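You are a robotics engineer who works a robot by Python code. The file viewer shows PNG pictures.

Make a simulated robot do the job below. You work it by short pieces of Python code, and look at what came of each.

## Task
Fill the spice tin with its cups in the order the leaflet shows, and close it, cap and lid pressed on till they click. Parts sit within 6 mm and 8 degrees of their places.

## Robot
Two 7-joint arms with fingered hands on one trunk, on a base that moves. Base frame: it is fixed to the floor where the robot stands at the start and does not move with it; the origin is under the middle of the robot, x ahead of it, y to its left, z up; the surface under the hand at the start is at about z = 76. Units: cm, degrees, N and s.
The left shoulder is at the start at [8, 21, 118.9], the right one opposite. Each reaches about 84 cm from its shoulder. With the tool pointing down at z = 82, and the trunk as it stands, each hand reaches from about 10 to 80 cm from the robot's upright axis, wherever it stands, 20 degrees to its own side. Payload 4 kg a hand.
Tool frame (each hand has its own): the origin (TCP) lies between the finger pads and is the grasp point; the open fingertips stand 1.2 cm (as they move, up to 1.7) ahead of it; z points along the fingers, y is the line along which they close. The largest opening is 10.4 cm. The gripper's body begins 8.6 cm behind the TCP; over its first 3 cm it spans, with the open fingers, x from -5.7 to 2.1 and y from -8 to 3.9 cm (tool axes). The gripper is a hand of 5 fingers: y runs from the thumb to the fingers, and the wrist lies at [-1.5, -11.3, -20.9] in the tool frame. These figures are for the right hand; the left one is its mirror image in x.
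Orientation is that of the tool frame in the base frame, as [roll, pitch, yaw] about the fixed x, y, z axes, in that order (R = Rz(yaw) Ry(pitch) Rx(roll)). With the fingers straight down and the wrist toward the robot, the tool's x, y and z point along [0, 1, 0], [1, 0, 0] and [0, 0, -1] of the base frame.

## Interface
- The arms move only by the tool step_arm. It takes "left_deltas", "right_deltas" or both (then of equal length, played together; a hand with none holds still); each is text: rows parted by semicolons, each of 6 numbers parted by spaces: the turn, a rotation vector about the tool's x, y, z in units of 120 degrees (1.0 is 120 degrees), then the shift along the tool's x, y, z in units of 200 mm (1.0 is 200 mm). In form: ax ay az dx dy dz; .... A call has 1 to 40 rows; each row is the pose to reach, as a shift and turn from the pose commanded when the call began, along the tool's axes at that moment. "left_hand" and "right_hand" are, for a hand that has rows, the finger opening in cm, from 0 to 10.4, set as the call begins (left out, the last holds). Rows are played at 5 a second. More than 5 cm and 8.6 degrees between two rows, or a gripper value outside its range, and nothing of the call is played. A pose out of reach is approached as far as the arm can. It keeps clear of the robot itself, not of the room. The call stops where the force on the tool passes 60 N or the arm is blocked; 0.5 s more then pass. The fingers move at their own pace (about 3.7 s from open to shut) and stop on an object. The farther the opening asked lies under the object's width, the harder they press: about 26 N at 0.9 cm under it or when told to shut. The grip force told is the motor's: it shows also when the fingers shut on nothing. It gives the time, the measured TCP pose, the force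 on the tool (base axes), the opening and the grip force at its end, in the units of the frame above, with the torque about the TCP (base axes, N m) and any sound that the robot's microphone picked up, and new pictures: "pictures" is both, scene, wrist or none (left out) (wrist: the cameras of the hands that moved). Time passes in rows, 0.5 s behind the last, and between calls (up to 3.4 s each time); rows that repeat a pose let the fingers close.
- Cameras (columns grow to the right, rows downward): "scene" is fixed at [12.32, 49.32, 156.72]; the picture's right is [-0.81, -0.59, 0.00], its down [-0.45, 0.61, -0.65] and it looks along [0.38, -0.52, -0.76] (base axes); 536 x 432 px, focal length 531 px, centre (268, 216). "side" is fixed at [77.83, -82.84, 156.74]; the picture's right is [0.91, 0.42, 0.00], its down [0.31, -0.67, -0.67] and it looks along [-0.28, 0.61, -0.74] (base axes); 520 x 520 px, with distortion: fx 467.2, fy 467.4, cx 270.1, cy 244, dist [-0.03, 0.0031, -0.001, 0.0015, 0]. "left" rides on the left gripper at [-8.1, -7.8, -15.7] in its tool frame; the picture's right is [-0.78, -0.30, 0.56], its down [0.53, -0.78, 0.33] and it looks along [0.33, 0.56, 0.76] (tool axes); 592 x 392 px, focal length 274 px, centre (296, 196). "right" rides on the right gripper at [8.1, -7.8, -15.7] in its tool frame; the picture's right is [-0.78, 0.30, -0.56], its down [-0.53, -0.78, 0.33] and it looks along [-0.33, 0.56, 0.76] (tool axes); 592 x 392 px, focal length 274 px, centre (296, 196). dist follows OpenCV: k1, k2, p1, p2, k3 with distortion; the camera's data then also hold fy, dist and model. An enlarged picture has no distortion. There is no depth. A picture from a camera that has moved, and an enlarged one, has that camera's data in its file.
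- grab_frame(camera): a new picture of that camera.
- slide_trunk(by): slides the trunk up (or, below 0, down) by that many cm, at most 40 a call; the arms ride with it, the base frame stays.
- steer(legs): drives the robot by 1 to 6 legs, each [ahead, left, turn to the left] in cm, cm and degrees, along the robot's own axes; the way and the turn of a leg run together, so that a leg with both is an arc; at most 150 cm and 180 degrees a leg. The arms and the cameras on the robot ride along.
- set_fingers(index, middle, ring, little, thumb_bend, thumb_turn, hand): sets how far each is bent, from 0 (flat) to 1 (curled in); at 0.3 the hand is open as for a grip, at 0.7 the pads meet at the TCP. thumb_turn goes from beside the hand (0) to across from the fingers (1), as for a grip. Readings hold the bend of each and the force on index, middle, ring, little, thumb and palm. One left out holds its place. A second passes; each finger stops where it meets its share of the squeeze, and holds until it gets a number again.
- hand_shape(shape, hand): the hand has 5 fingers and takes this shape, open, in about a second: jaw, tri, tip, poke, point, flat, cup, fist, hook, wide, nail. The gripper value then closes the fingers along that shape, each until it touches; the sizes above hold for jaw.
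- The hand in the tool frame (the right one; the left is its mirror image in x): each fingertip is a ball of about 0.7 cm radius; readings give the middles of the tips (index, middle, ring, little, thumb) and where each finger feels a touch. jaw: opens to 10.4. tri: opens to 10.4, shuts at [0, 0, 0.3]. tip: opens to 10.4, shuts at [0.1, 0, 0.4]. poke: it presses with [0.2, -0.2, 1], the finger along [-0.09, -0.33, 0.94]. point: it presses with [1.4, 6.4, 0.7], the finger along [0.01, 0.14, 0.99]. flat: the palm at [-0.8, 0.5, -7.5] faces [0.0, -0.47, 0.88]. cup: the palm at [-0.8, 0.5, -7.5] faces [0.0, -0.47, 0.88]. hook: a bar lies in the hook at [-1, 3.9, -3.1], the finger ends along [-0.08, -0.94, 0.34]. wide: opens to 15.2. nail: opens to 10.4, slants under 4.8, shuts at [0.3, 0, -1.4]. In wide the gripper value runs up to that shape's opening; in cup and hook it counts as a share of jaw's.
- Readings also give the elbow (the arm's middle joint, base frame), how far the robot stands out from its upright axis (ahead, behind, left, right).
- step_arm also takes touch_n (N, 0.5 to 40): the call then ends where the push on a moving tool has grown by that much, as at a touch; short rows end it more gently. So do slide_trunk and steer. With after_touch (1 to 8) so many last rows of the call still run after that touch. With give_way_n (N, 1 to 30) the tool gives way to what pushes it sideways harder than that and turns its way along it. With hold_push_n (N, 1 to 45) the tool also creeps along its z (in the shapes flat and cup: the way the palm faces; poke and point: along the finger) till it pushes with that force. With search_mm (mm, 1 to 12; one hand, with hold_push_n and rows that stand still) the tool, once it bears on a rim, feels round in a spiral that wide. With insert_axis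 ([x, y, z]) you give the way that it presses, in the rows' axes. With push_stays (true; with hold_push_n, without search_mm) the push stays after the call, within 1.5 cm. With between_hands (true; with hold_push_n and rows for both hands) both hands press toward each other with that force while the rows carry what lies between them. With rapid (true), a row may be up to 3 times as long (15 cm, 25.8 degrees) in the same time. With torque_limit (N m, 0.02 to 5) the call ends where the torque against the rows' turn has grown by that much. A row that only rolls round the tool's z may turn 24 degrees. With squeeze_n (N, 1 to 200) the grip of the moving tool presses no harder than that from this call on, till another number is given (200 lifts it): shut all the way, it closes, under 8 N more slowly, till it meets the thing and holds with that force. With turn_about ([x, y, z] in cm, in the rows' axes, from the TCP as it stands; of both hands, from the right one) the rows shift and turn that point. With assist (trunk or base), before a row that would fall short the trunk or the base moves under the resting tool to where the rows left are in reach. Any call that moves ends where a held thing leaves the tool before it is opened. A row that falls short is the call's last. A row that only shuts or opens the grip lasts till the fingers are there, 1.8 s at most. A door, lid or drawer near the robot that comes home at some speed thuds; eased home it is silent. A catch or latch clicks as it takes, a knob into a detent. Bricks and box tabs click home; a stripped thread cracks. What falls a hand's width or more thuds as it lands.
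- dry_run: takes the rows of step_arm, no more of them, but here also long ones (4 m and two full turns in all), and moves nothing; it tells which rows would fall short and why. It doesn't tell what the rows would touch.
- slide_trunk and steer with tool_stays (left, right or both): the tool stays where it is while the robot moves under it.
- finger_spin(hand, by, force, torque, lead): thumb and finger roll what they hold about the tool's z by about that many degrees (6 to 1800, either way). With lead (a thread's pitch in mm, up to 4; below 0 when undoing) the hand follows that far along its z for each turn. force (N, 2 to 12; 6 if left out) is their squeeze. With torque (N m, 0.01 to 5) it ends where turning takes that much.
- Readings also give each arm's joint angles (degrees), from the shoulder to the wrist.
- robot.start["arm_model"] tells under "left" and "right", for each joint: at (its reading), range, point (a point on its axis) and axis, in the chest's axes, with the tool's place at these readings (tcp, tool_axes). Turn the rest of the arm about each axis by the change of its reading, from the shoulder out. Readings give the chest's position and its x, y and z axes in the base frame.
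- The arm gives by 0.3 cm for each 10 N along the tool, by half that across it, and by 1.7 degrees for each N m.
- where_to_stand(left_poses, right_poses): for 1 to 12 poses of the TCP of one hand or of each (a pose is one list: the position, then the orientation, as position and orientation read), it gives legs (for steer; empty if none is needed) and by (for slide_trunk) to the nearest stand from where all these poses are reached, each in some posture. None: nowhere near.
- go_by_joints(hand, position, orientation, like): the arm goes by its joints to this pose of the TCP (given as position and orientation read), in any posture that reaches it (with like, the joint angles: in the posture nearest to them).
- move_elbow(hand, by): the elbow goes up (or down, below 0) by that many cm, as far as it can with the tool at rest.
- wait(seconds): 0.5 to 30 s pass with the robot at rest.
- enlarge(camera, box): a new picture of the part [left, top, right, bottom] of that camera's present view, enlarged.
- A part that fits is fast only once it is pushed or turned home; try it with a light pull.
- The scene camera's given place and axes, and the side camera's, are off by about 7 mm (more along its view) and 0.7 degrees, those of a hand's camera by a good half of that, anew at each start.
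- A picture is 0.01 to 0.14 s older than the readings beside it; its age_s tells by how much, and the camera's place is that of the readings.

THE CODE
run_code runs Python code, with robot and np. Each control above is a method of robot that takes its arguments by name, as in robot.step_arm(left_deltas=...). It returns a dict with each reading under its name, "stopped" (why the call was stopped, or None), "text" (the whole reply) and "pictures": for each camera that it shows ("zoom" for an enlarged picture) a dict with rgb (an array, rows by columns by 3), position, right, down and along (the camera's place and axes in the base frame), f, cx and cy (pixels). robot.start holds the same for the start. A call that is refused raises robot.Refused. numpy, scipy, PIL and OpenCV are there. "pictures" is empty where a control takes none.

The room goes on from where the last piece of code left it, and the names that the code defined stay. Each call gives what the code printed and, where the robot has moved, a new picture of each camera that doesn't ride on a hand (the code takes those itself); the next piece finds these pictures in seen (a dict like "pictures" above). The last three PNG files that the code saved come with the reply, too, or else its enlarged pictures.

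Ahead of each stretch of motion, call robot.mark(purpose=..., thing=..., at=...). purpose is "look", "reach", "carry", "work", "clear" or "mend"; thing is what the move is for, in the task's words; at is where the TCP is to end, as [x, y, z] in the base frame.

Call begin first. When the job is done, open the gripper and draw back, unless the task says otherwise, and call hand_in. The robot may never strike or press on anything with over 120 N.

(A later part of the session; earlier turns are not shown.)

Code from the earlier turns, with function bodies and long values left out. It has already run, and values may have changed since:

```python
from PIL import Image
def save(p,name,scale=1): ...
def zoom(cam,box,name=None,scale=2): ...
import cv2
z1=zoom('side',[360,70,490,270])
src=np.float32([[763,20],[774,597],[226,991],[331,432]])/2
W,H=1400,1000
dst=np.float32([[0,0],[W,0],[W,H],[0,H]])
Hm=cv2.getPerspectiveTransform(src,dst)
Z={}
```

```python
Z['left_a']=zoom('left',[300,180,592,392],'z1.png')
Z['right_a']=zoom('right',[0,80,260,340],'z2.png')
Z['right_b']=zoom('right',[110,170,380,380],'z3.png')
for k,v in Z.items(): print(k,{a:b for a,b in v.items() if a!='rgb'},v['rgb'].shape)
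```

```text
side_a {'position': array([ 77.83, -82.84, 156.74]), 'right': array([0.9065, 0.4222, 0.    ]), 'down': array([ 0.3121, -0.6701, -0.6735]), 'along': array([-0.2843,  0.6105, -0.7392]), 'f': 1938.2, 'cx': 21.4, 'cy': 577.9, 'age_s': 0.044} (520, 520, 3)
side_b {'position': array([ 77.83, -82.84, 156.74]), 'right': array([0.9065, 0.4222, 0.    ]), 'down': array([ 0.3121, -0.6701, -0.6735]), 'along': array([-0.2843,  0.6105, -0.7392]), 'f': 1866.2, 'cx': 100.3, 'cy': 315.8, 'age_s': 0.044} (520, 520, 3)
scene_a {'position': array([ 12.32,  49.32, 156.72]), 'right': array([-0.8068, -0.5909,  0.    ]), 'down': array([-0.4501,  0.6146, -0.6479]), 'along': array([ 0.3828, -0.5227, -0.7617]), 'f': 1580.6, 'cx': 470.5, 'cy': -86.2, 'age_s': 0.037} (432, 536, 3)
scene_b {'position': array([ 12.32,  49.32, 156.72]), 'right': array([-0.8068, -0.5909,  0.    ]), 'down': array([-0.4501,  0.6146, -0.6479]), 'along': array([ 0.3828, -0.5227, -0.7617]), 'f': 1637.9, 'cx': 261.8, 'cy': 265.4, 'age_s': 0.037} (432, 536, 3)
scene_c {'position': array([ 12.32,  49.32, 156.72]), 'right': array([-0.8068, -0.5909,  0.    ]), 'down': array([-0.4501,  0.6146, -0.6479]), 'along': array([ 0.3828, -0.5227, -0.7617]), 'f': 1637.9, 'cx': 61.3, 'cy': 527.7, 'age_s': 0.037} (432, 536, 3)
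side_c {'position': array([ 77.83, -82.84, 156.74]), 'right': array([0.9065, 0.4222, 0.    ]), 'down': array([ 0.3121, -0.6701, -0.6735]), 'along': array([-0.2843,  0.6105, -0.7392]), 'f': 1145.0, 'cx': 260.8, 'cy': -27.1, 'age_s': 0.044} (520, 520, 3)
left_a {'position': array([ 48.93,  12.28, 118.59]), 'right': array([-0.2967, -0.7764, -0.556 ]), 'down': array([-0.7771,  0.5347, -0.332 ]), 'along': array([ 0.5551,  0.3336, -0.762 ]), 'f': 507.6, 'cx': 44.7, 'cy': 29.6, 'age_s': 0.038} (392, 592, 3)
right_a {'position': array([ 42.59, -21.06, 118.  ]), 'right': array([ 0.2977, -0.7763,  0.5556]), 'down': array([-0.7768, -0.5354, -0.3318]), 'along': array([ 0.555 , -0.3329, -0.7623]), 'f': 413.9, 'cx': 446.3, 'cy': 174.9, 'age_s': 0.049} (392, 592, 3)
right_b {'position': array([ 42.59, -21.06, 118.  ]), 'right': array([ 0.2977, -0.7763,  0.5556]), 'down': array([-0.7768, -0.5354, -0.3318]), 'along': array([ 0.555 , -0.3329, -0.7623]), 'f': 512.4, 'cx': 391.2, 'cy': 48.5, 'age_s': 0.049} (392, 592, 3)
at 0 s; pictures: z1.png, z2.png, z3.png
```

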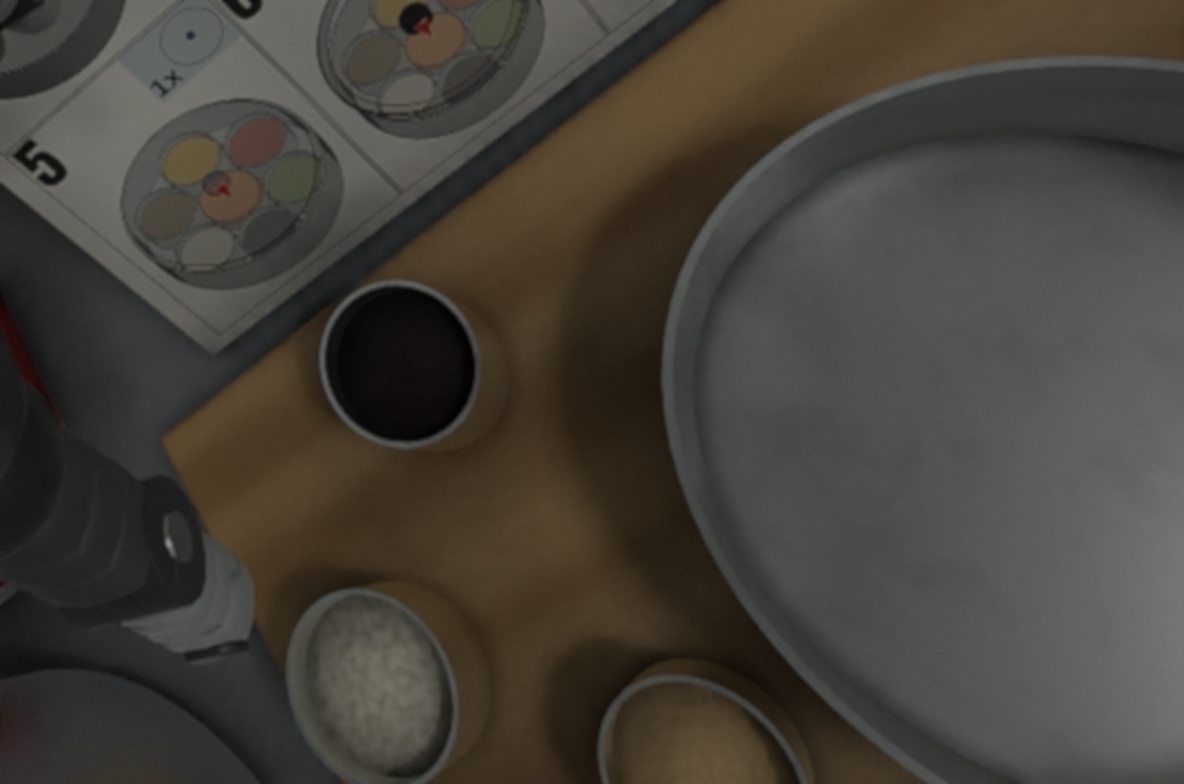

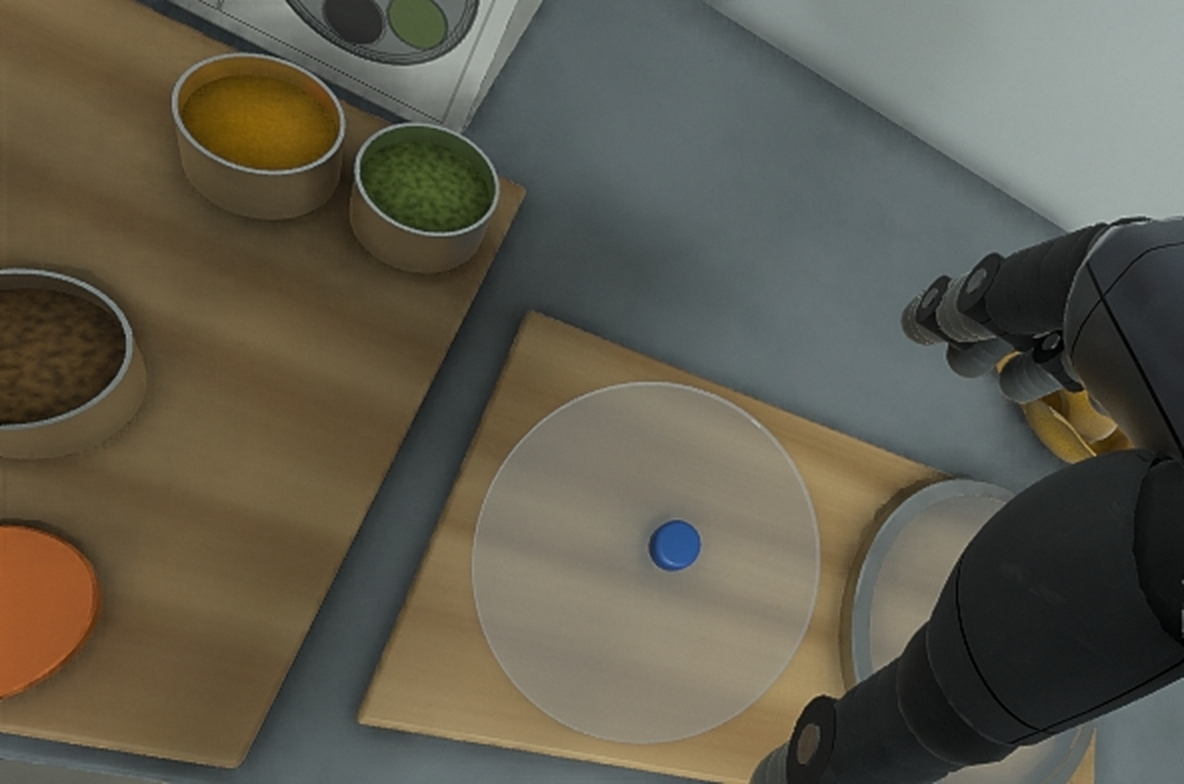

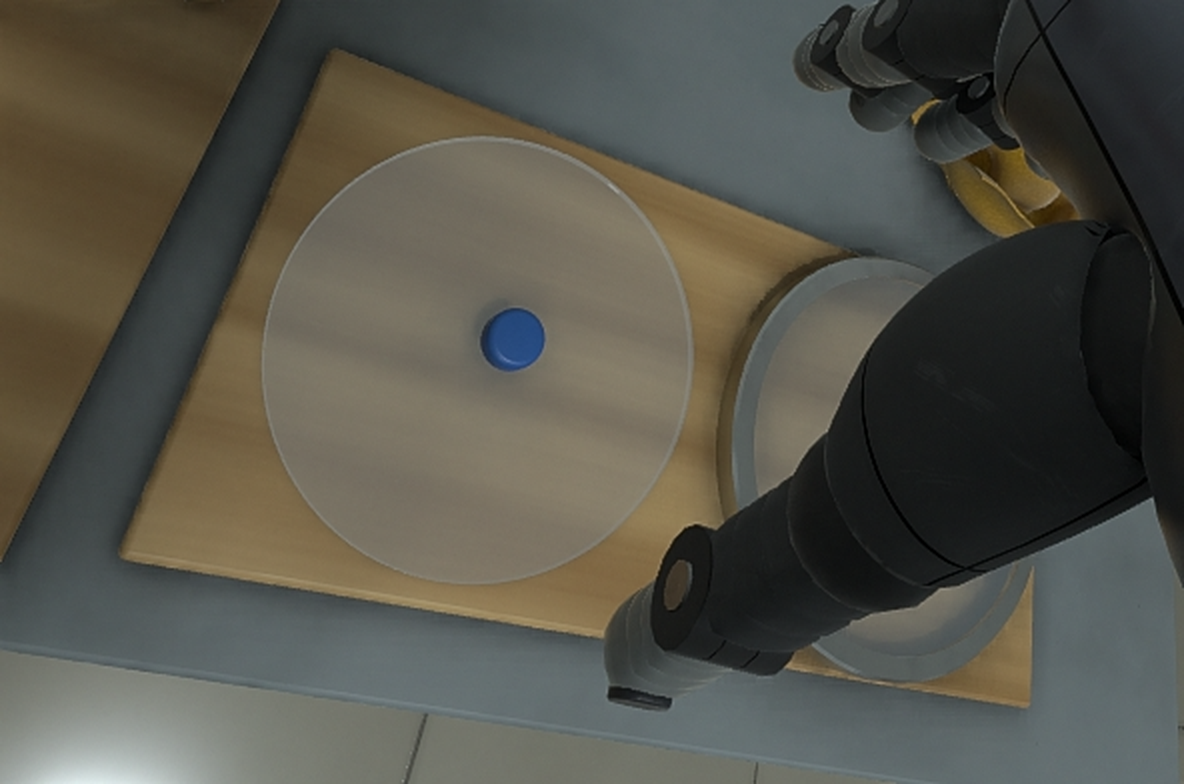

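```python
from scipy.spatial.transform import Rotation as Rot
from scipy.optimize import least_squares
from scipy.ndimage import map_coordinates, gaussian_filter
np.set_printoptions(precision=2,suppress=True,linewidth=160)
CE={c:np.zeros(6) for c in ['scene','side','left','right']}
for k in Z: Z[k]['cam']=k.split('_')[0]
def camRt(p,e=None):
    if e is None: e=CE[p['cam']]
    R0=np.array([p['right'],p['down'],p['along']]).T
    U,_,Vt=np.linalg.svd(R0);R0=U@Vt
    return R0@Rot.from_rotvec(np.radians(e[3:])).as_matrix(), np.array(p['position'])+R0@e[:3]
def proj(p,X,e=None):
    R,t=camRt(p,e); q=(np.atleast_2d(X)-t)@R
    return np.c_[p['f']*q[:,0]/q[:,2]+p['cx'],p['f']*q[:,1]/q[:,2]+p['cy']]
def rays(p,uv,e=None):
    R,t=camRt(p,e);uv=np.atleast_2d(uv)
    d=np.c_[(uv[:,0]-p['cx'])/p['f'],(uv[:,1]-p['cy'])/p['f'],np.ones(len(uv))]@R.T
    return t,d
def onz(p,uv,z,e=None):
    t,d=rays(p,uv,e); return t+d*((z-t[2])/d[:,2])[:,None]
def circ(c,n=72,a=None):
    if a is None: a=np.linspace(0,2*np.pi,n,endpoint=False)
    return np.c_[c[0]+c[3]*np.cos(a),c[1]+c[3]*np.sin(a),np.full(len(a),c[2])]
def circres(p,uv,c,e=None):
    X=onz(p,uv,c[2],e); a=np.arctan2(X[:,1]-c[1],X[:,0]-c[0])
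    q=proj(p,circ(c,a=a),e); q2=proj(p,circ(c,a=a+1e-3),e)
    t=q2-q;t/=np.linalg.norm(t,axis=1)[:,None]
    d=uv-q
    return d[:,0]*t[:,1]-d[:,1]*t[:,0]
obsC=[ # picture, circle, pts (2x)
('side_a','tin',[(135,440),(240,360),(410,333),(600,372),(722,520),(660,645),(450,714),(300,697),(205,653)]),
('side_a','red',[(278,178),(358,132),(440,180),(360,224)]),
('side_a','white',[(563,222),(640,179),(728,230),(648,275)]),
('side_a','black',[(756,378),(838,330),(930,384),(846,431)]),
('side_a','tan',[(355,325),(430,285),(507,330)]),
('side_b','yellow',[(731,458),(820,396),(925,468),(835,531)]),
('side_b','green',[(711,615),(805,551),(913,630),(818,698)]),
('side_b','brown',[(430,292),(524,360),(440,420),(495,312)]),
('scene_a','black',[(107,215),(220,123),(304,195),(195,287)]),
('scene_a','white',[(183,525),(300,419),(396,505),(280,610)]),
('scene_a','tan',[(530,405),(625,319),(714,398),(620,481)]),
('scene_a','red',[(502,695),(615,587),(718,685),(610,791)]),
('scene_a','tin',[(472,10),(500,85),(560,150),(645,198),(1000,155),(1060,95)]),
('scene_b','tin',[(400,417),(520,445),(620,512),(690,670),(660,785),(600,858),(35,680),(60,785),(115,858)]),
('scene_b','green',[(280,133),(362,76),(446,132),(362,190)]),
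('scene_b','yellow',[(290,199),(371,258),(335,308),(340,212)]),
('scene_b','brown',[(512,412),(598,349),(689,416),(605,481)]),
('scene_b','cap',[(767,505),(855,440),(945,510),(858,576)]),
('side_b','cap',[(61,445),(150,378),(247,440),(155,508)]),
('right_a','cap',[(10,526),(70,545),(97,600),(70,655),(10,694)]),
('right_a','yellow',[(174,100),(245,54),(343,120),(275,172)]),
('right_a','green',[(357,172),(420,124),(497,187),(435,233)]),
('right_a','brown',[(20,271),(100,293),(130,345),(90,405),(10,427)]),
('left_a','black',[(323,360),(395,284),(478,368),(405,444)]),
('left_a','white',[(290,665),(355,592),(456,700),(400,781)]),
('left_a','tan',[(602,750),(670,679),(750,706),(800,775)]),
('left_a','tin',[(1170,65),(1060,61),(900,90),(760,170),(667,370),(700,530),(800,675),(925,778)]),
('scene_c','inner',[(214,550),(440,402),(699,575),(470,728)]),
('side_c','inner',[(350,240),(560,74),(768,245),(560,420)]),
('right_b','inner',[(262,360),(480,136),(693,355),(475,584)]),
('scene_c','lid_in',[(425,215),(630,98),(861,245),(660,361)]),
('side_c','lid_in',[(193,675),(440,455),(669,680),(425,905)]),
('right_b','lid_in',[(753,450),(790,325),(880,277),(900,656)]),
('scene_c','bknob',[(426,521),(458,501),(491,523),(458,544)]),
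('side_c','bknob',[(531,215),(558,191),(586,216),(558,239)]),
('scene_c','kknob',[(610,176),(648,153),(686,178),(648,200)]),
('side_c','kknob',[(389,637),(430,597),(470,637),(430,675)]),
]
obsC=[(a,b,np.array(c,float)/2) for a,b,c in obsC]
obsP=[('side_a','b1FL',(992,311)),('left_a','b1FL',(163,437)),
('side_b','b1FR',(937,848)),('right_a','b1FR',(526,188)),
('scene_b','b1NR',(1041,381)),('right_a','b1NR',(238,767)),
('side_a','b1NL',(214,199)),
('side_c','b2FL',(820,100)),('scene_c','b2FL',(97,658)),('right_b','b2FL',(335,46)),
('side_c','b2NL',(402,27)),('scene_c','b2NL',(612,826)),('right_b','b2NL',(119,556)),
('side_c','b2NR',(82,903)),('scene_c','b2NR',(943,178)),('right_b','b2NR',(1030,708)),
('scene_c','b2FR',(505,63))]
obsP=[(a,b,np.array(c,float)/2) for a,b,c in obsP]
C={};P={}
for a,b,c in obsC:
    if b not in C:
        z={'tin':85,'cap':78.5,'inner':77.5,'lid_in':79}.get(b,81.5)
        X=onz(Z[a],c,z);m=X.mean(0);C[b]=np.array([m[0],m[1],z,np.linalg.norm(X-m,axis=1).mean()])
for a,b,c in obsP:
    if b not in P: P[b]=onz(Z[a],c,77.2)[0]
def bundle(obsC,obsP,sigC=0.7,verbose=True):
    cams=list(CE);cn=sorted({b for a,b,c in obsC});pn=sorted({b for a,b,c in obsP})
    x0=np.concatenate([CE[c] for c in cams]+[C[c] for c in cn]+[P[p] for p in pn])
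    def un(x):
        ce={c:x[6*i:6*i+6] for i,c in enumerate(cams)};o=6*len(cams)
        cc={c:x[o+4*i:o+4*i+4] for i,c in enumerate(cn)};o+=4*len(cn)
        pp={c:x[o+3*i:o+3*i+3] for i,c in enumerate(pn)}
        return ce,cc,pp
    def f(x):
        ce,cc,pp=un(x);r=[]
        for c in cams:
            s=np.array([.4,.4,.6,.4,.4,.4])*(1 if c in('scene','side') else .55)
            r.append(ce[c]/s)
        for a,b,uv in obsC:
            r.append(circres(Z[a],uv,cc[b],ce[Z[a]['cam']])/sigC*min(1,np.sqrt(12/len(uv))))
        for a,b,uv in obsP:
            r.append((proj(Z[a],pp[b],ce[Z[a]['cam']])[0]-uv)/1.5)
        zs=np.array([pp[b][2] for b in pn if b[0]=='b']);r.append((zs-zs.mean())/0.03)
        zs=np.array([cc[b][2] for b in cn if b in('red','white','black','yellow','green','brown')]);r.append((zs-zs.mean())/0.02)
        zs=np.array([cc[b][3] for b in cn if b in('red','white','black','yellow','green','brown')]);r.append((zs-zs.mean())/0.01)
        return np.concatenate(r)
    s=least_squares(f,x0,loss='soft_l1')
    ce,cc,pp=un(s.x);CE.update(ce);C.update(cc);P.update(pp)
    if verbose:
        print('cost',s.cost,len(s.fun))
        for d in (ce,cc,pp):
            for k,v in d.items(): print(k,v)
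bundle(obsC,obsP)
```

```text
cost 39.73968778683363 243
scene [ 0.1  -0.17 -0.32 -0.68  0.59 -0.15]
side [-0.16  0.04 -0.13  0.24 -0.27  0.51]
left [ 0.3   0.07  0.35 -0.15  0.03  0.01]
right [ 0.   -0.36 -0.29  0.03  0.13 -0.04]
bknob [ 54.77 -31.31  78.58   1.18]
black [57.26 21.45 81.15  2.76]
brown [49.48 -7.37 81.15  2.76]
cap [ 42.22 -11.25  78.1    2.81]
green [ 63.15 -12.99  81.15   2.76]
inner [ 54.73 -31.28  76.96   8.84]
kknob [ 58.66 -51.12  80.45   1.47]
lid_in [ 58.61 -51.14  78.22   8.6 ]
red [38.7  25.86 81.15  2.76]
tan [43.92 19.13 80.77  2.49]
tin [48.16  6.17 83.75  9.22]
white [48.65 27.08 81.14  2.76]
yellow [61.56 -6.81 81.14  2.76]
b1FL [59.7  33.51 76.72]
b1FR [ 68.14 -15.61  76.72]
b1NL [32.12 28.8  76.72]
b1NR [ 40.63 -20.52  76.72]
b2FL [ 62.27 -19.48  76.72]
b2FR [ 69.94 -59.41  76.72]
b2NL [ 43.27 -23.19  76.72]
b2NR [ 51.13 -63.29  76.71]
at 0 s; pictures: none, as the robot has not moved
```

```python
def ridge(p,c,n=72,w=3.0,mode='ridge',minc=8,arange=None):
    im=np.asarray(p['rgb'],float)
    g=im.min(2) if mode=='ridge' else None
    a=np.linspace(0,2*np.pi,n,endpoint=False) if arange is None else np.radians(np.linspace(*arange,n))
    q=proj(p,circ(c,a=a));q2=proj(p,circ(c,a=a+1e-3));t=q2-q;t/=np.linalg.norm(t,axis=1)[:,None]
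    nn=np.c_[t[:,1],-t[:,0]];out=[]
    s=np.arange(-w-3,w+3.01,0.1)
    from scipy.ndimage import gaussian_filter1d as g1
    for qi,ni,ti in zip(q,nn,t):
        if not(4<qi[0]<im.shape[1]-4 and 4<qi[1]<im.shape[0]-4): continue
        def prof(g): return np.mean([map_coordinates(g,[(qi[1]+k*ti[1]+s*ni[1])-.5,(qi[0]+k*ti[0]+s*ni[0])-.5],order=1,mode='nearest') for k in(-1,0,1)],0)
        if mode=='ridge':
            r=-g1(prof(g),11,order=2)*400
            r=r+g1(np.full(len(s),prof(g).mean()),11,order=2)*400
        else:
            r=np.sqrt(sum(g1(prof(im[:,:,k]),7,order=1)**2 for k in range(3)))*20
        r[np.abs(s)>w]=-1e9;i=r.argmax()
        if r[i]>minc and abs(s[i])<w-.15: out.append(qi+s[i]*ni)
    return np.array(out)
def fitc(p,uv,c,free=(0,1,3)):
    c=np.array(c,float);free=list(free)
    def f(x):
        d=c.copy();d[free]=x;return circres(p,uv,d)
    s=least_squares(f,c[free],loss='cauchy',f_scale=.4);c[free]=s.x
    return c,s.fun
def over(p,cs,name,pts=None,scale=2):
    im=np.array(Image.fromarray(np.asarray(p['rgb']).astype('uint8')).resize((p['rgb'].shape[1]*scale,p['rgb'].shape[0]*scale),Image.LANCZOS))
    for c in cs:
        for q in proj(p,circ(c,48))*scale:
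            if np.abs(q).max()<5000: cv2.circle(im,(int(q[0]),int(q[1])),1,(0,255,255),-1)
    if pts is not None:
        for q in np.atleast_2d(pts)*scale: cv2.circle(im,(int(q[0]),int(q[1])),2,(255,0,255),-1)
    Image.fromarray(im).save(name)
obs2=[]
for a,b,uv in obsC:
    c,_=fitc(Z[a],uv,C[b],(0,1))
    if b in('red','white','black','yellow','green','brown','tan','tin'):
        u=ridge(Z[a],c,n=120,w=2.5)
    elif b in ('cap','lid_in'): u=ridge(Z[a],c,n=120,w=1.5,mode='edge',minc=6)
    else: obs2.append((a,b,uv));continue
    c2,r=fitc(Z[a],u,c);u=u[np.abs(r)<.5]
    print(a,b,len(u),c2,np.std(r[np.abs(r)<.5]).round(2))
    obs2.append((a,b,u))
bundle(obs2,obsP,sigC=.4)
zb=P['b1FL'][2]
cs=list(C.values())+[[c[0],c[1],zb,c[3]+.07] for k,c in C.items() if k in('red','white','black','yellow','green','brown','tan','tin','cap')]
over(Z['side_a'],cs,'z1.png');over(Z['scene_a'],cs,'z2.png');over(Z['scene_c'],cs,'z3.png')
```

```text
side_a tin 82 [48.18  6.14 83.75  9.19] 0.22
side_a red 120 [38.7  25.89 81.15  2.76] 0.09
side_a white 88 [48.65 27.11 81.14  2.62] 0.24
side_a black 120 [57.26 21.4  81.15  2.75] 0.09
side_a tan 68 [43.93 19.09 80.77  2.48] 0.13
side_b yellow 120 [61.58 -6.82 81.14  2.75] 0.09
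side_b green 120 [ 63.15 -13.01  81.15   2.75] 0.08
side_b brown 75 [49.46 -7.35 81.15  2.76] 0.07
scene_a black 120 [57.26 21.45 81.15  2.75] 0.06
scene_a white 120 [48.68 27.1  81.14  2.77] 0.11
scene_a tan 120 [43.93 19.15 80.77  2.48] 0.09
scene_a red 120 [38.73 25.88 81.15  2.74] 0.09
scene_a tin 26 [48.21  6.15 83.75  9.26] 0.09
scene_b tin 50 [48.24  6.18 83.75  9.21] 0.2
scene_b green 120 [ 63.13 -12.98  81.15   2.75] 0.06
scene_b yellow 58 [61.56 -6.81 81.14  2.74] 0.07
scene_b brown 104 [49.48 -7.37 81.15  2.75] 0.11
scene_b cap 91 [ 42.2  -11.21  78.1    2.82] 0.21
side_b cap 85 [ 42.25 -11.25  78.1    2.84] 0.15
right_a cap 33 [ 42.23 -11.26  78.1    2.81] 0.16
right_a yellow 120 [61.55 -6.82 81.14  2.75] 0.06
right_a green 120 [ 63.13 -13.02  81.15   2.75] 0.06
right_a brown 63 [49.46 -7.36 81.15  2.75] 0.07
left_a black 120 [57.28 21.49 81.15  2.76] 0.08
left_a white 99 [48.64 27.11 81.14  2.76] 0.12
left_a tan 57 [43.91 19.14 80.77  2.49] 0.16
left_a tin 42 [48.23  6.22 83.75  9.17] 0.22
scene_c lid_in 105 [ 58.62 -51.1   78.22   8.58] 0.18
side_c lid_in 82 [ 58.6  -51.14  78.22   8.62] 0.15
right_b lid_in 49 [ 58.6  -51.15  78.22   8.6 ] 0.18
cost 108.19330431889092 2803
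scene [ 0.26  0.08 -0.14 -0.5   0.51 -0.1 ]
side [-0.24  0.05 -0.03  0.27 -0.22  0.44]
left [ 0.14  0.01  0.4  -0.22  0.37 -0.01]
right [ 0.04 -0.36 -0.32  0.09  0.15 -0.04]
bknob [ 54.79 -31.31  78.68   1.17]
black [57.23 21.38 81.23  2.75]
brown [49.47 -7.38 81.24  2.75]
cap [ 42.25 -11.25  78.14   2.83]
green [ 63.14 -13.02  81.24   2.75]
inner [ 54.76 -31.27  77.07   8.83]
kknob [ 58.68 -51.11  80.58   1.47]
lid_in [ 58.63 -51.12  78.34   8.6 ]
red [38.71 25.81 81.25  2.74]
tan [43.92 19.09 80.83  2.47]
tin [48.2   6.15 83.8   9.19]
white [48.62 27.02 81.26  2.74]
yellow [61.56 -6.84 81.24  2.75]
b1FL [59.67 33.38 76.84]
b1FR [ 68.13 -15.62  76.84]
b1NL [32.16 28.71 76.84]
b1NR [ 40.67 -20.52  76.84]
b2FL [ 62.28 -19.5   76.84]
b2FR [ 70.   -59.48  76.84]
b2NL [ 43.3  -23.19  76.83]
b2NR [ 51.18 -63.25  76.83]
at 0 s; pictures: z1.png, z2.png, z3.png
```

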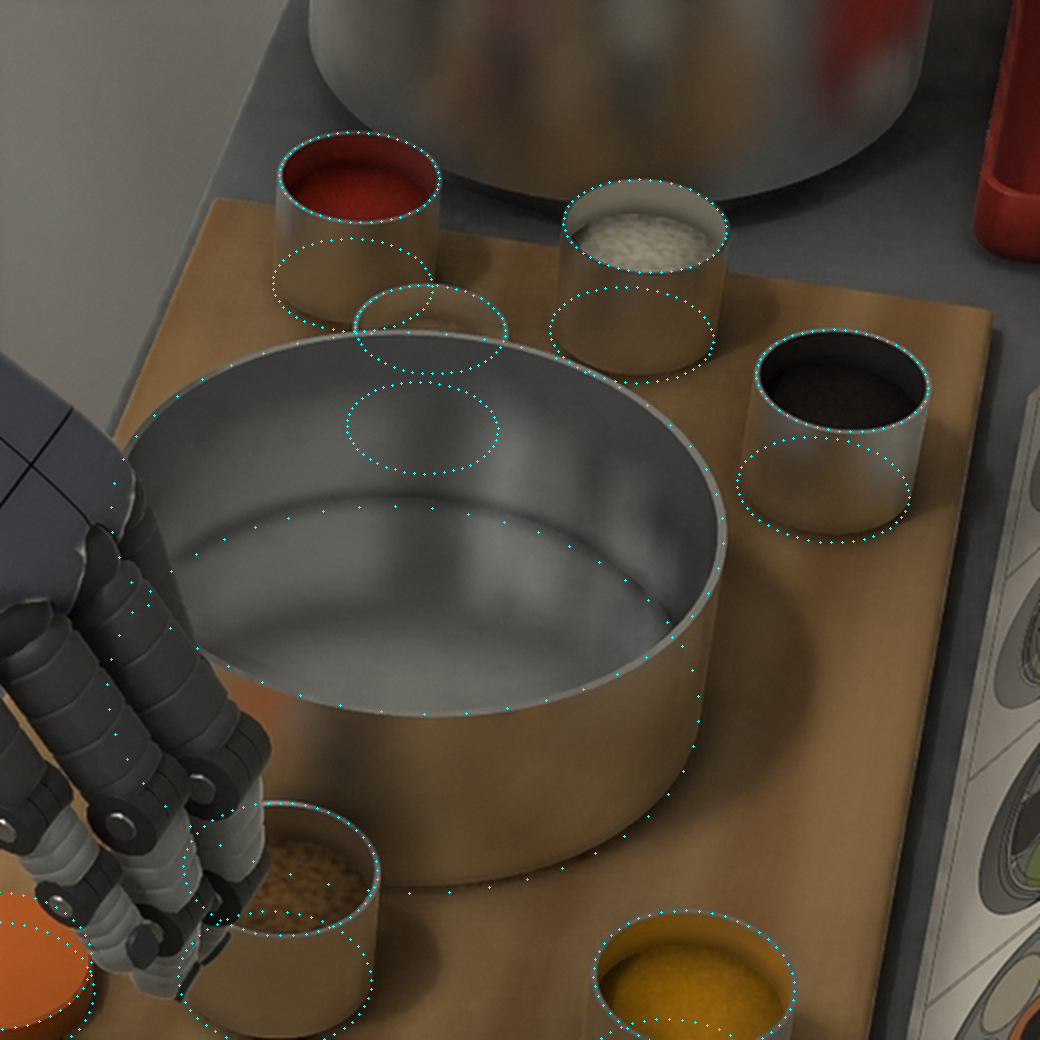

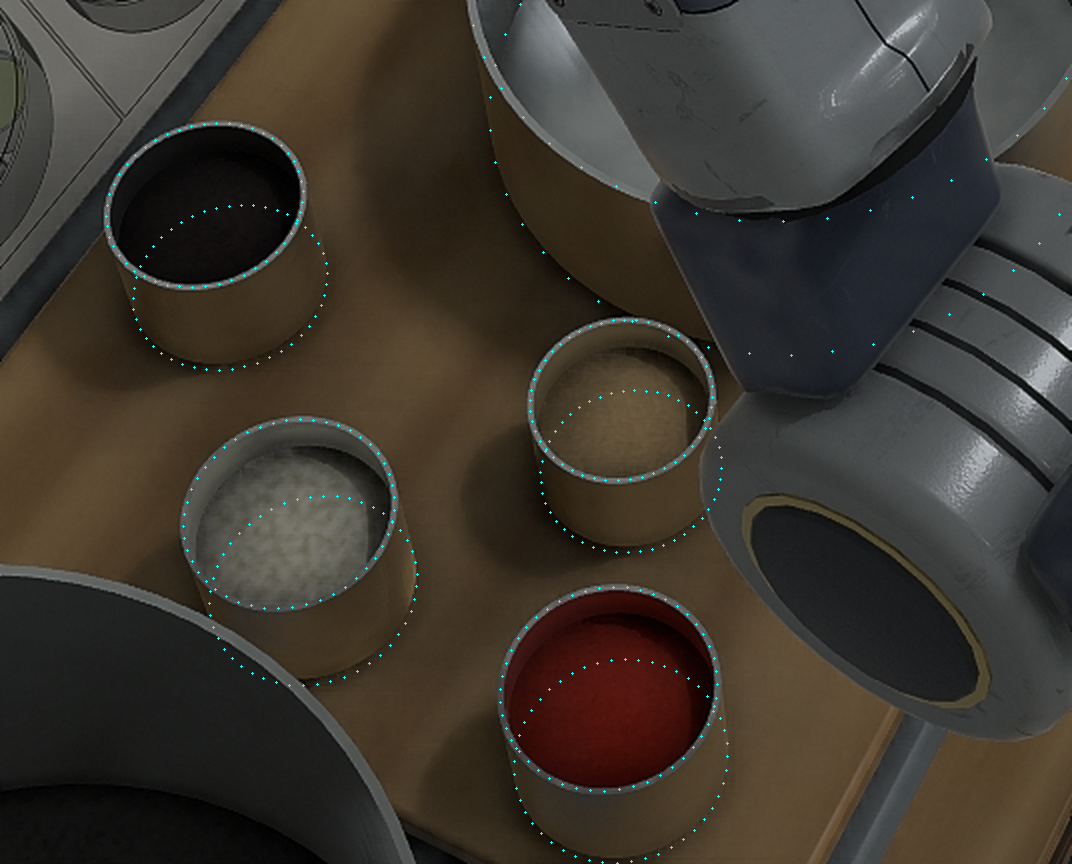

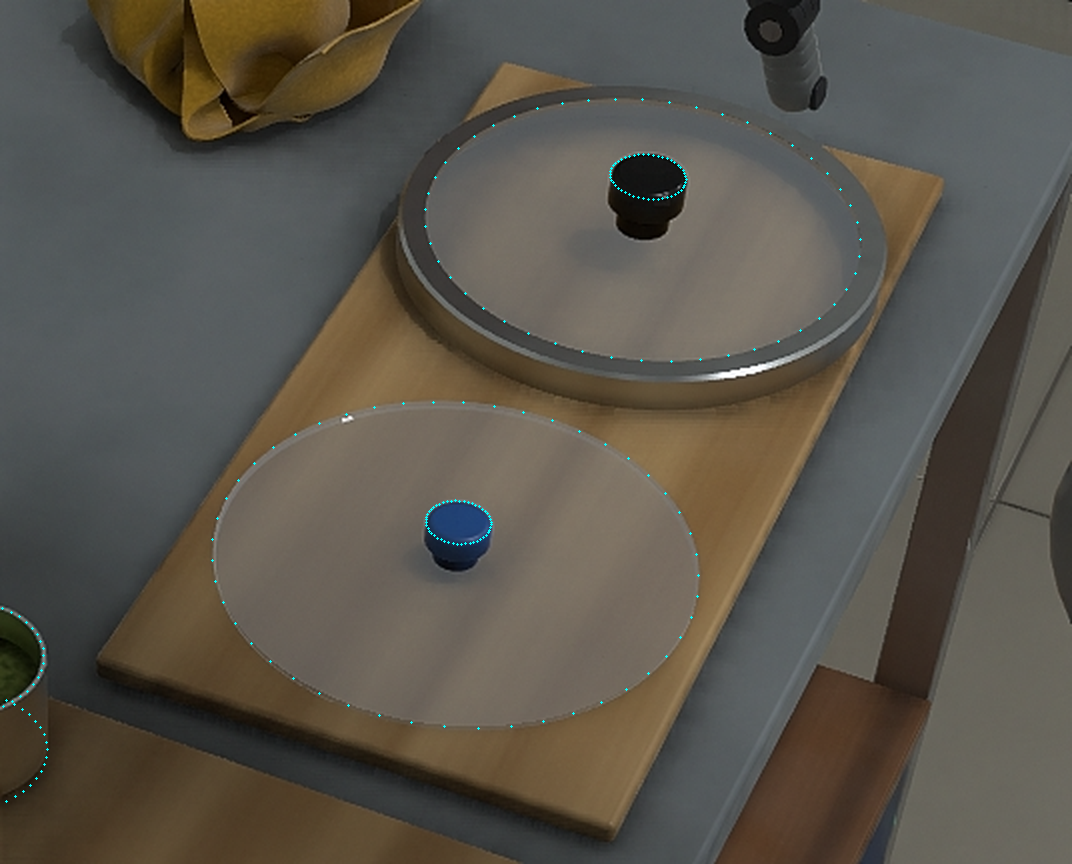

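```python
def tri(obs):
    A=np.zeros((3,3));b=np.zeros(3)
    for p,uv in obs:
        t,d=rays(p,np.array(uv,float));d=d[0]/np.linalg.norm(d[0]);M=np.eye(3)-np.outer(d,d);A+=M;b+=M@t
    return np.linalg.solve(A,b)
def zoom(cam,box,name=None,scale=2):
    z=robot.enlarge(camera=cam,box=[int(round(b)) for b in box])['pictures']['zoom'];z['cam']=cam
    if name: save(z,name,scale)
    return z
z1['cam']='side'
S0=dict(robot.start['pictures']['scene']);S0['cam']='scene'
print('leaf TR',tri([(z1,(774/2,597/2)),(S0,(142,37))]))
print('leaf BL',tri([(z1,(331/2,432/2)),(Z['left_a'],(215/2,352/2))]))
print('leaf BR',tri([(z1,(226/2,991/2)),(Z['right_a'],(463/2,133/2))]))
Z['side_p']=zoom('side',[285,20,415,150],'z1.png')
Z['scene_p']=zoom('scene',[0,280,200,432],'z2.png')
def Rpsi(psi,tilt=0,pitch=0):
    R0=np.array([[0,1,0],[1,0,0],[0,0,-1.]]).T
    return Rot.from_euler('z',psi,degrees=True).as_matrix()@R0@Rot.from_euler('y',tilt,degrees=True).as_matrix()@Rot.from_euler('x',pitch,degrees=True).as_matrix()
last=robot.start
def pose(h,r=None):
    r=r or last
    return np.array(r[h+'_position'],float),Rot.from_euler('xyz',r[h+'_orientation'],degrees=True).as_matrix()
def rowtxt(p0,R0,poses):
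    return '; '.join(' '.join('%.5f'%v for v in np.r_[np.degrees(Rot.from_matrix(R0.T@R).as_rotvec())/120,R0.T@(np.array(p)-p0)/20]) for p,R in poses)
def dry(h,poses):
    p0,R0=pose(h)
    return robot.dry_run(**{h+'_deltas':rowtxt(p0,R0,poses)})
T=C['tin'][:2];phi0=9.8
slots={n:phi0+a for n,a in dict(yellow=0,red=-60,green=-120,black=180,white=120,brown=60).items()}
for n,h,psi in [('brown','right',-20),('white','right',40),('black','right',100),('black','left',-80),('green','left',-20),('red','left',40),('yellow','left',100),('yellow','right',-80)]:
    a=np.radians(slots[n]);xy=T+6.3*np.array([np.cos(a),np.sin(a)])
    r=dry(h,[([*xy,89],Rpsi(psi)),([*xy,80],Rpsi(psi))]);print(n,h,psi,r['text'])
```

```text
leaf TR [ 83.36  -9.37 102.  ]
leaf BL [62.08 29.76 76.42]
leaf BR [ 68.68 -11.92  76.91]
brown right -20 every row is in reach
right fingertips at the last pose, as now bent (base frame): [[55.9, 10.7, 79.8], [55.4, 9.1, 79.7], [54.9, 7.5, 80.1], [54.2, 6.1, 82.0], [44.7, 14.1, 79.8]]
white right 40 every row is in reach
right fingertips at the last pose, as now bent (base frame): [[48.1, 15.2, 79.7], [49.3, 14.0, 79.6], [50.4, 12.7, 80.0], [51.2, 11.4, 81.9], [39.5, 7.2, 79.8]]
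black right 100 every row is in reach
right fingertips at the last pose, as now bent (base frame): [[40.3, 10.7, 79.7], [42.0, 11.1, 79.6], [43.6, 11.4, 80.0], [45.1, 11.5, 81.9], [42.9, -0.7, 79.9]]
black left -80 every row is in reach
left fingertips at the last pose, as now bent (base frame): [[42.3, -0.8, 79.7], [44.0, -0.6, 79.6], [45.6, -0.4, 80.0], [47.1, 0.2, 81.9], [40.8, 10.8, 79.8]]
green left -20 every row is in reach
left fingertips at the last pose, as now bent (base frame): [[51.1, -2.4, 79.7], [51.8, -0.8, 79.6], [52.5, 0.8, 80.0], [52.7, 2.3, 81.9], [40.3, 2.2, 79.8]]
red left 40 every row is in reach
left fingertips at the last pose, as now bent (base frame): [[56.9, 4.5, 79.7], [55.9, 5.9, 79.6], [54.9, 7.3, 80.0], [53.7, 8.2, 81.9], [47.6, -2.5, 79.8]]
yellow left 100 every row is in reach
left fingertips at the last pose, as now bent (base frame): [[53.8, 13.0, 79.7], [52.1, 12.8, 79.6], [50.5, 12.6, 80.0], [49.0, 12.1, 81.9], [55.3, 1.4, 79.8]]
yellow right -80 right hand would fall short: row 1, 2 (row 1: the arm would meet the other arm; short by 2.2 cm and 5.0 degrees; no clear posture reaches the last pose from here; it does with the base 10.0 cm ahead and 0.0 to the left; it does with the tool turned by [12.0, -9.0, 0.0] degrees about the base axes; with assist the robot looks for a place from which the rows are in reach)
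right fingertips at the last pose, as now bent (base frame): [[55.9, 1.7, 79.8], [54.2, 1.3, 79.7], [52.6, 1.0, 80.1], [51.1, 0.9, 82.0], [53.3, 13.1, 79.9]]
at 0 s; pictures: scene, side, z1.png, z2.png
```

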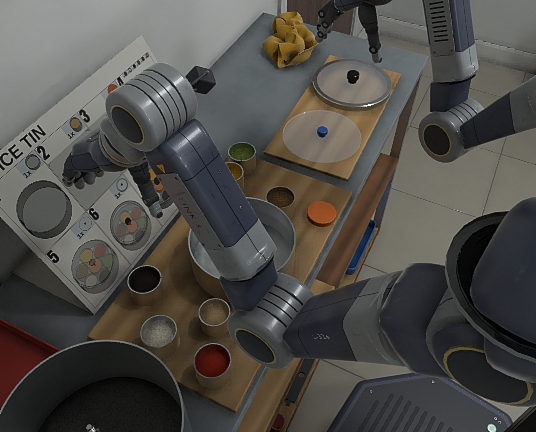

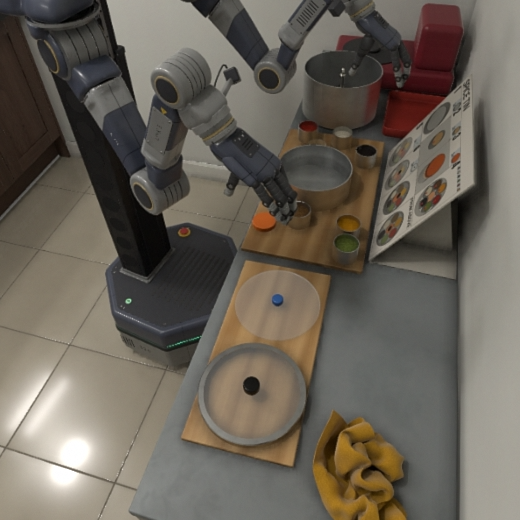

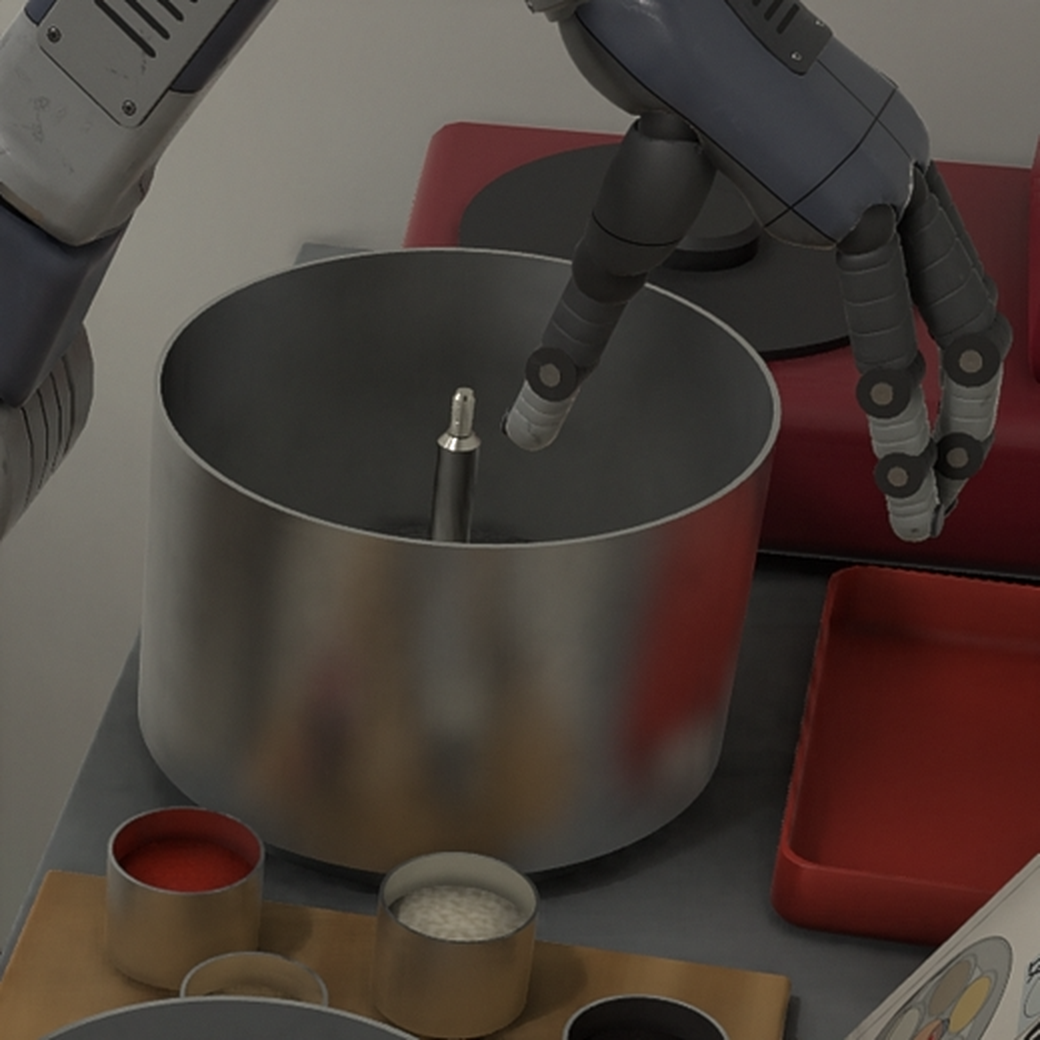

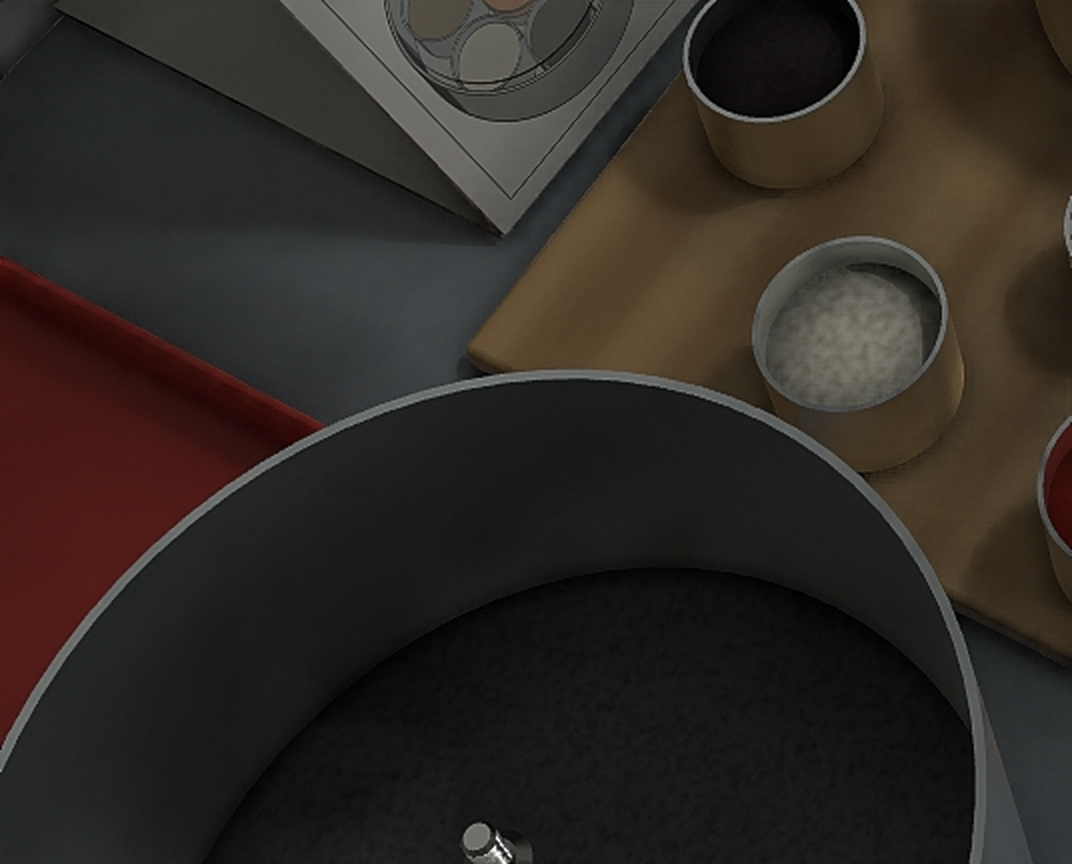

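```python
pa=np.array([(158,380),(460,249),(778,410),(470,545),(300,515),(650,520)])/2
pb=np.array([(10,745),(200,505),(570,375),(850,475),(980,750)])/2
s=least_squares(lambda c:np.r_[circres(Z['side_p'],pa,c),circres(Z['scene_p'],pb,c)],[42,43,91,11]);C['pot']=s.x;print(s.x,s.fun)
def show(r,h):
    print('t',r['clock'],'stopped',r['stopped'])
    for k in ['position','orientation','ft_force','wrist_torque','grip_width','grip_force','bend','finger forces','fingertips','joint angles','elbow']:
        print(' ',k,r.get(h+'_'+k))
    ex=[k for k in r if k not in robot.start]
    for k in ex: print(' *',k,r[k])
robot.mark(purpose='reach',thing='tan centre cup',at=[43.9,19.1,79.8])
last=robot.hand_shape(shape='tip',hand='left')
print(last['text'])
def zat(cam,X,half,name=None,scale=2):
    p=robot.grab_frame(camera=cam)['pictures'][cam];p['cam']=cam
    q=proj(p,X)[0];H,W=p['rgb'].shape[:2];hx=half*W/H
    q[0]=np.clip(q[0],hx,W-hx);q[1]=np.clip(q[1],half,H-half)
    return zoom(cam,[q[0]-hx,q[1]-half,q[0]+hx,q[1]+half],name,scale)
p,_=pose('left')
a=zat('side',p+[0,0,4],55,'z1.png');b=zat('scene',p+[0,0,3],65,'z2.png');c=zat('left',p+[0,0,2],150,'z3.png')
```

```text
[41.93 44.19 90.9  11.35] [ 0.42  0.1  -0.98 -0.48 -0.67  1.49  1.25 -1.83  0.92  0.26 -0.53]
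clock: 0.9
left_position: [56.65, 20.63, 102.92]
left_orientation: [-180.0, -0.1, 90.0]
left_ft_force: [1.3, -0.2, 0.2]
left_wrist_torque: [-0.01, 0.02, -0.01]
left_grip_width: 10.36
left_grip_force: 0.0
left_shape: tip
left_bend: [0.31, 0.9, 0.92, 0.92, 0.3, 0.97]
left_finger forces: [0.0, 0.0, 0.0, 0.1, 0.0, 0.0]
left_fingertips: [[0.0, 5.84, 0.27], [0.93, -0.36, -4.21], [2.47, -0.76, -5.08], [3.63, -0.96, -5.55], [0.0, -5.87, 0.23]]
left_joint angles: [3.1, 50.0, -1.9, 95.6, 2.4, -108.5, 0.1]
left_elbow: [30.12, 22.01, 98.19]
right_position: [50.23, -29.16, 102.43]
right_orientation: [-180.0, -0.1, 90.0]
right_ft_force: [-0.7, 0.2, 0.2]
right_wrist_torque: [0.02, -0.03, 0.02]
right_grip_width: 10.37
right_grip_force: 0.1
right_shape: jaw
right_bend: [0.3, 0.3, 0.3, 0.3, 0.3, 0.97]
right_finger forces: [0.1, 0.0, 0.1, 0.1, 0.0, 0.0]
right_fingertips: [[0.65, 5.88, 0.25], [-1.12, 5.96, 0.39], [-2.86, 5.94, -0.04], [-4.32, 5.67, -1.92], [-0.06, -5.88, 0.16]]
right_joint angles: [17.7, 44.7, -0.3, 107.2, 11.9, -115.6, -8.8]
right_elbow: [26.79, -26.88, 96.16]
trunk travel left (down, up): [-56.4, 27.6]
robot x, y, heading: [0.22, -0.07, -0.0]
stands out: [63.3, 27.0, 27.8, 35.4]
chest position: [0.2, -0.03, 118.81]
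chest axes: [[1.0, 0.0, -0.0028], [0.0, 1.0, 0.0003], [0.0028, -0.0003, 1.0]]
at 1 s; pictures: scene, side, z1.png, z2.png, z3.png
```

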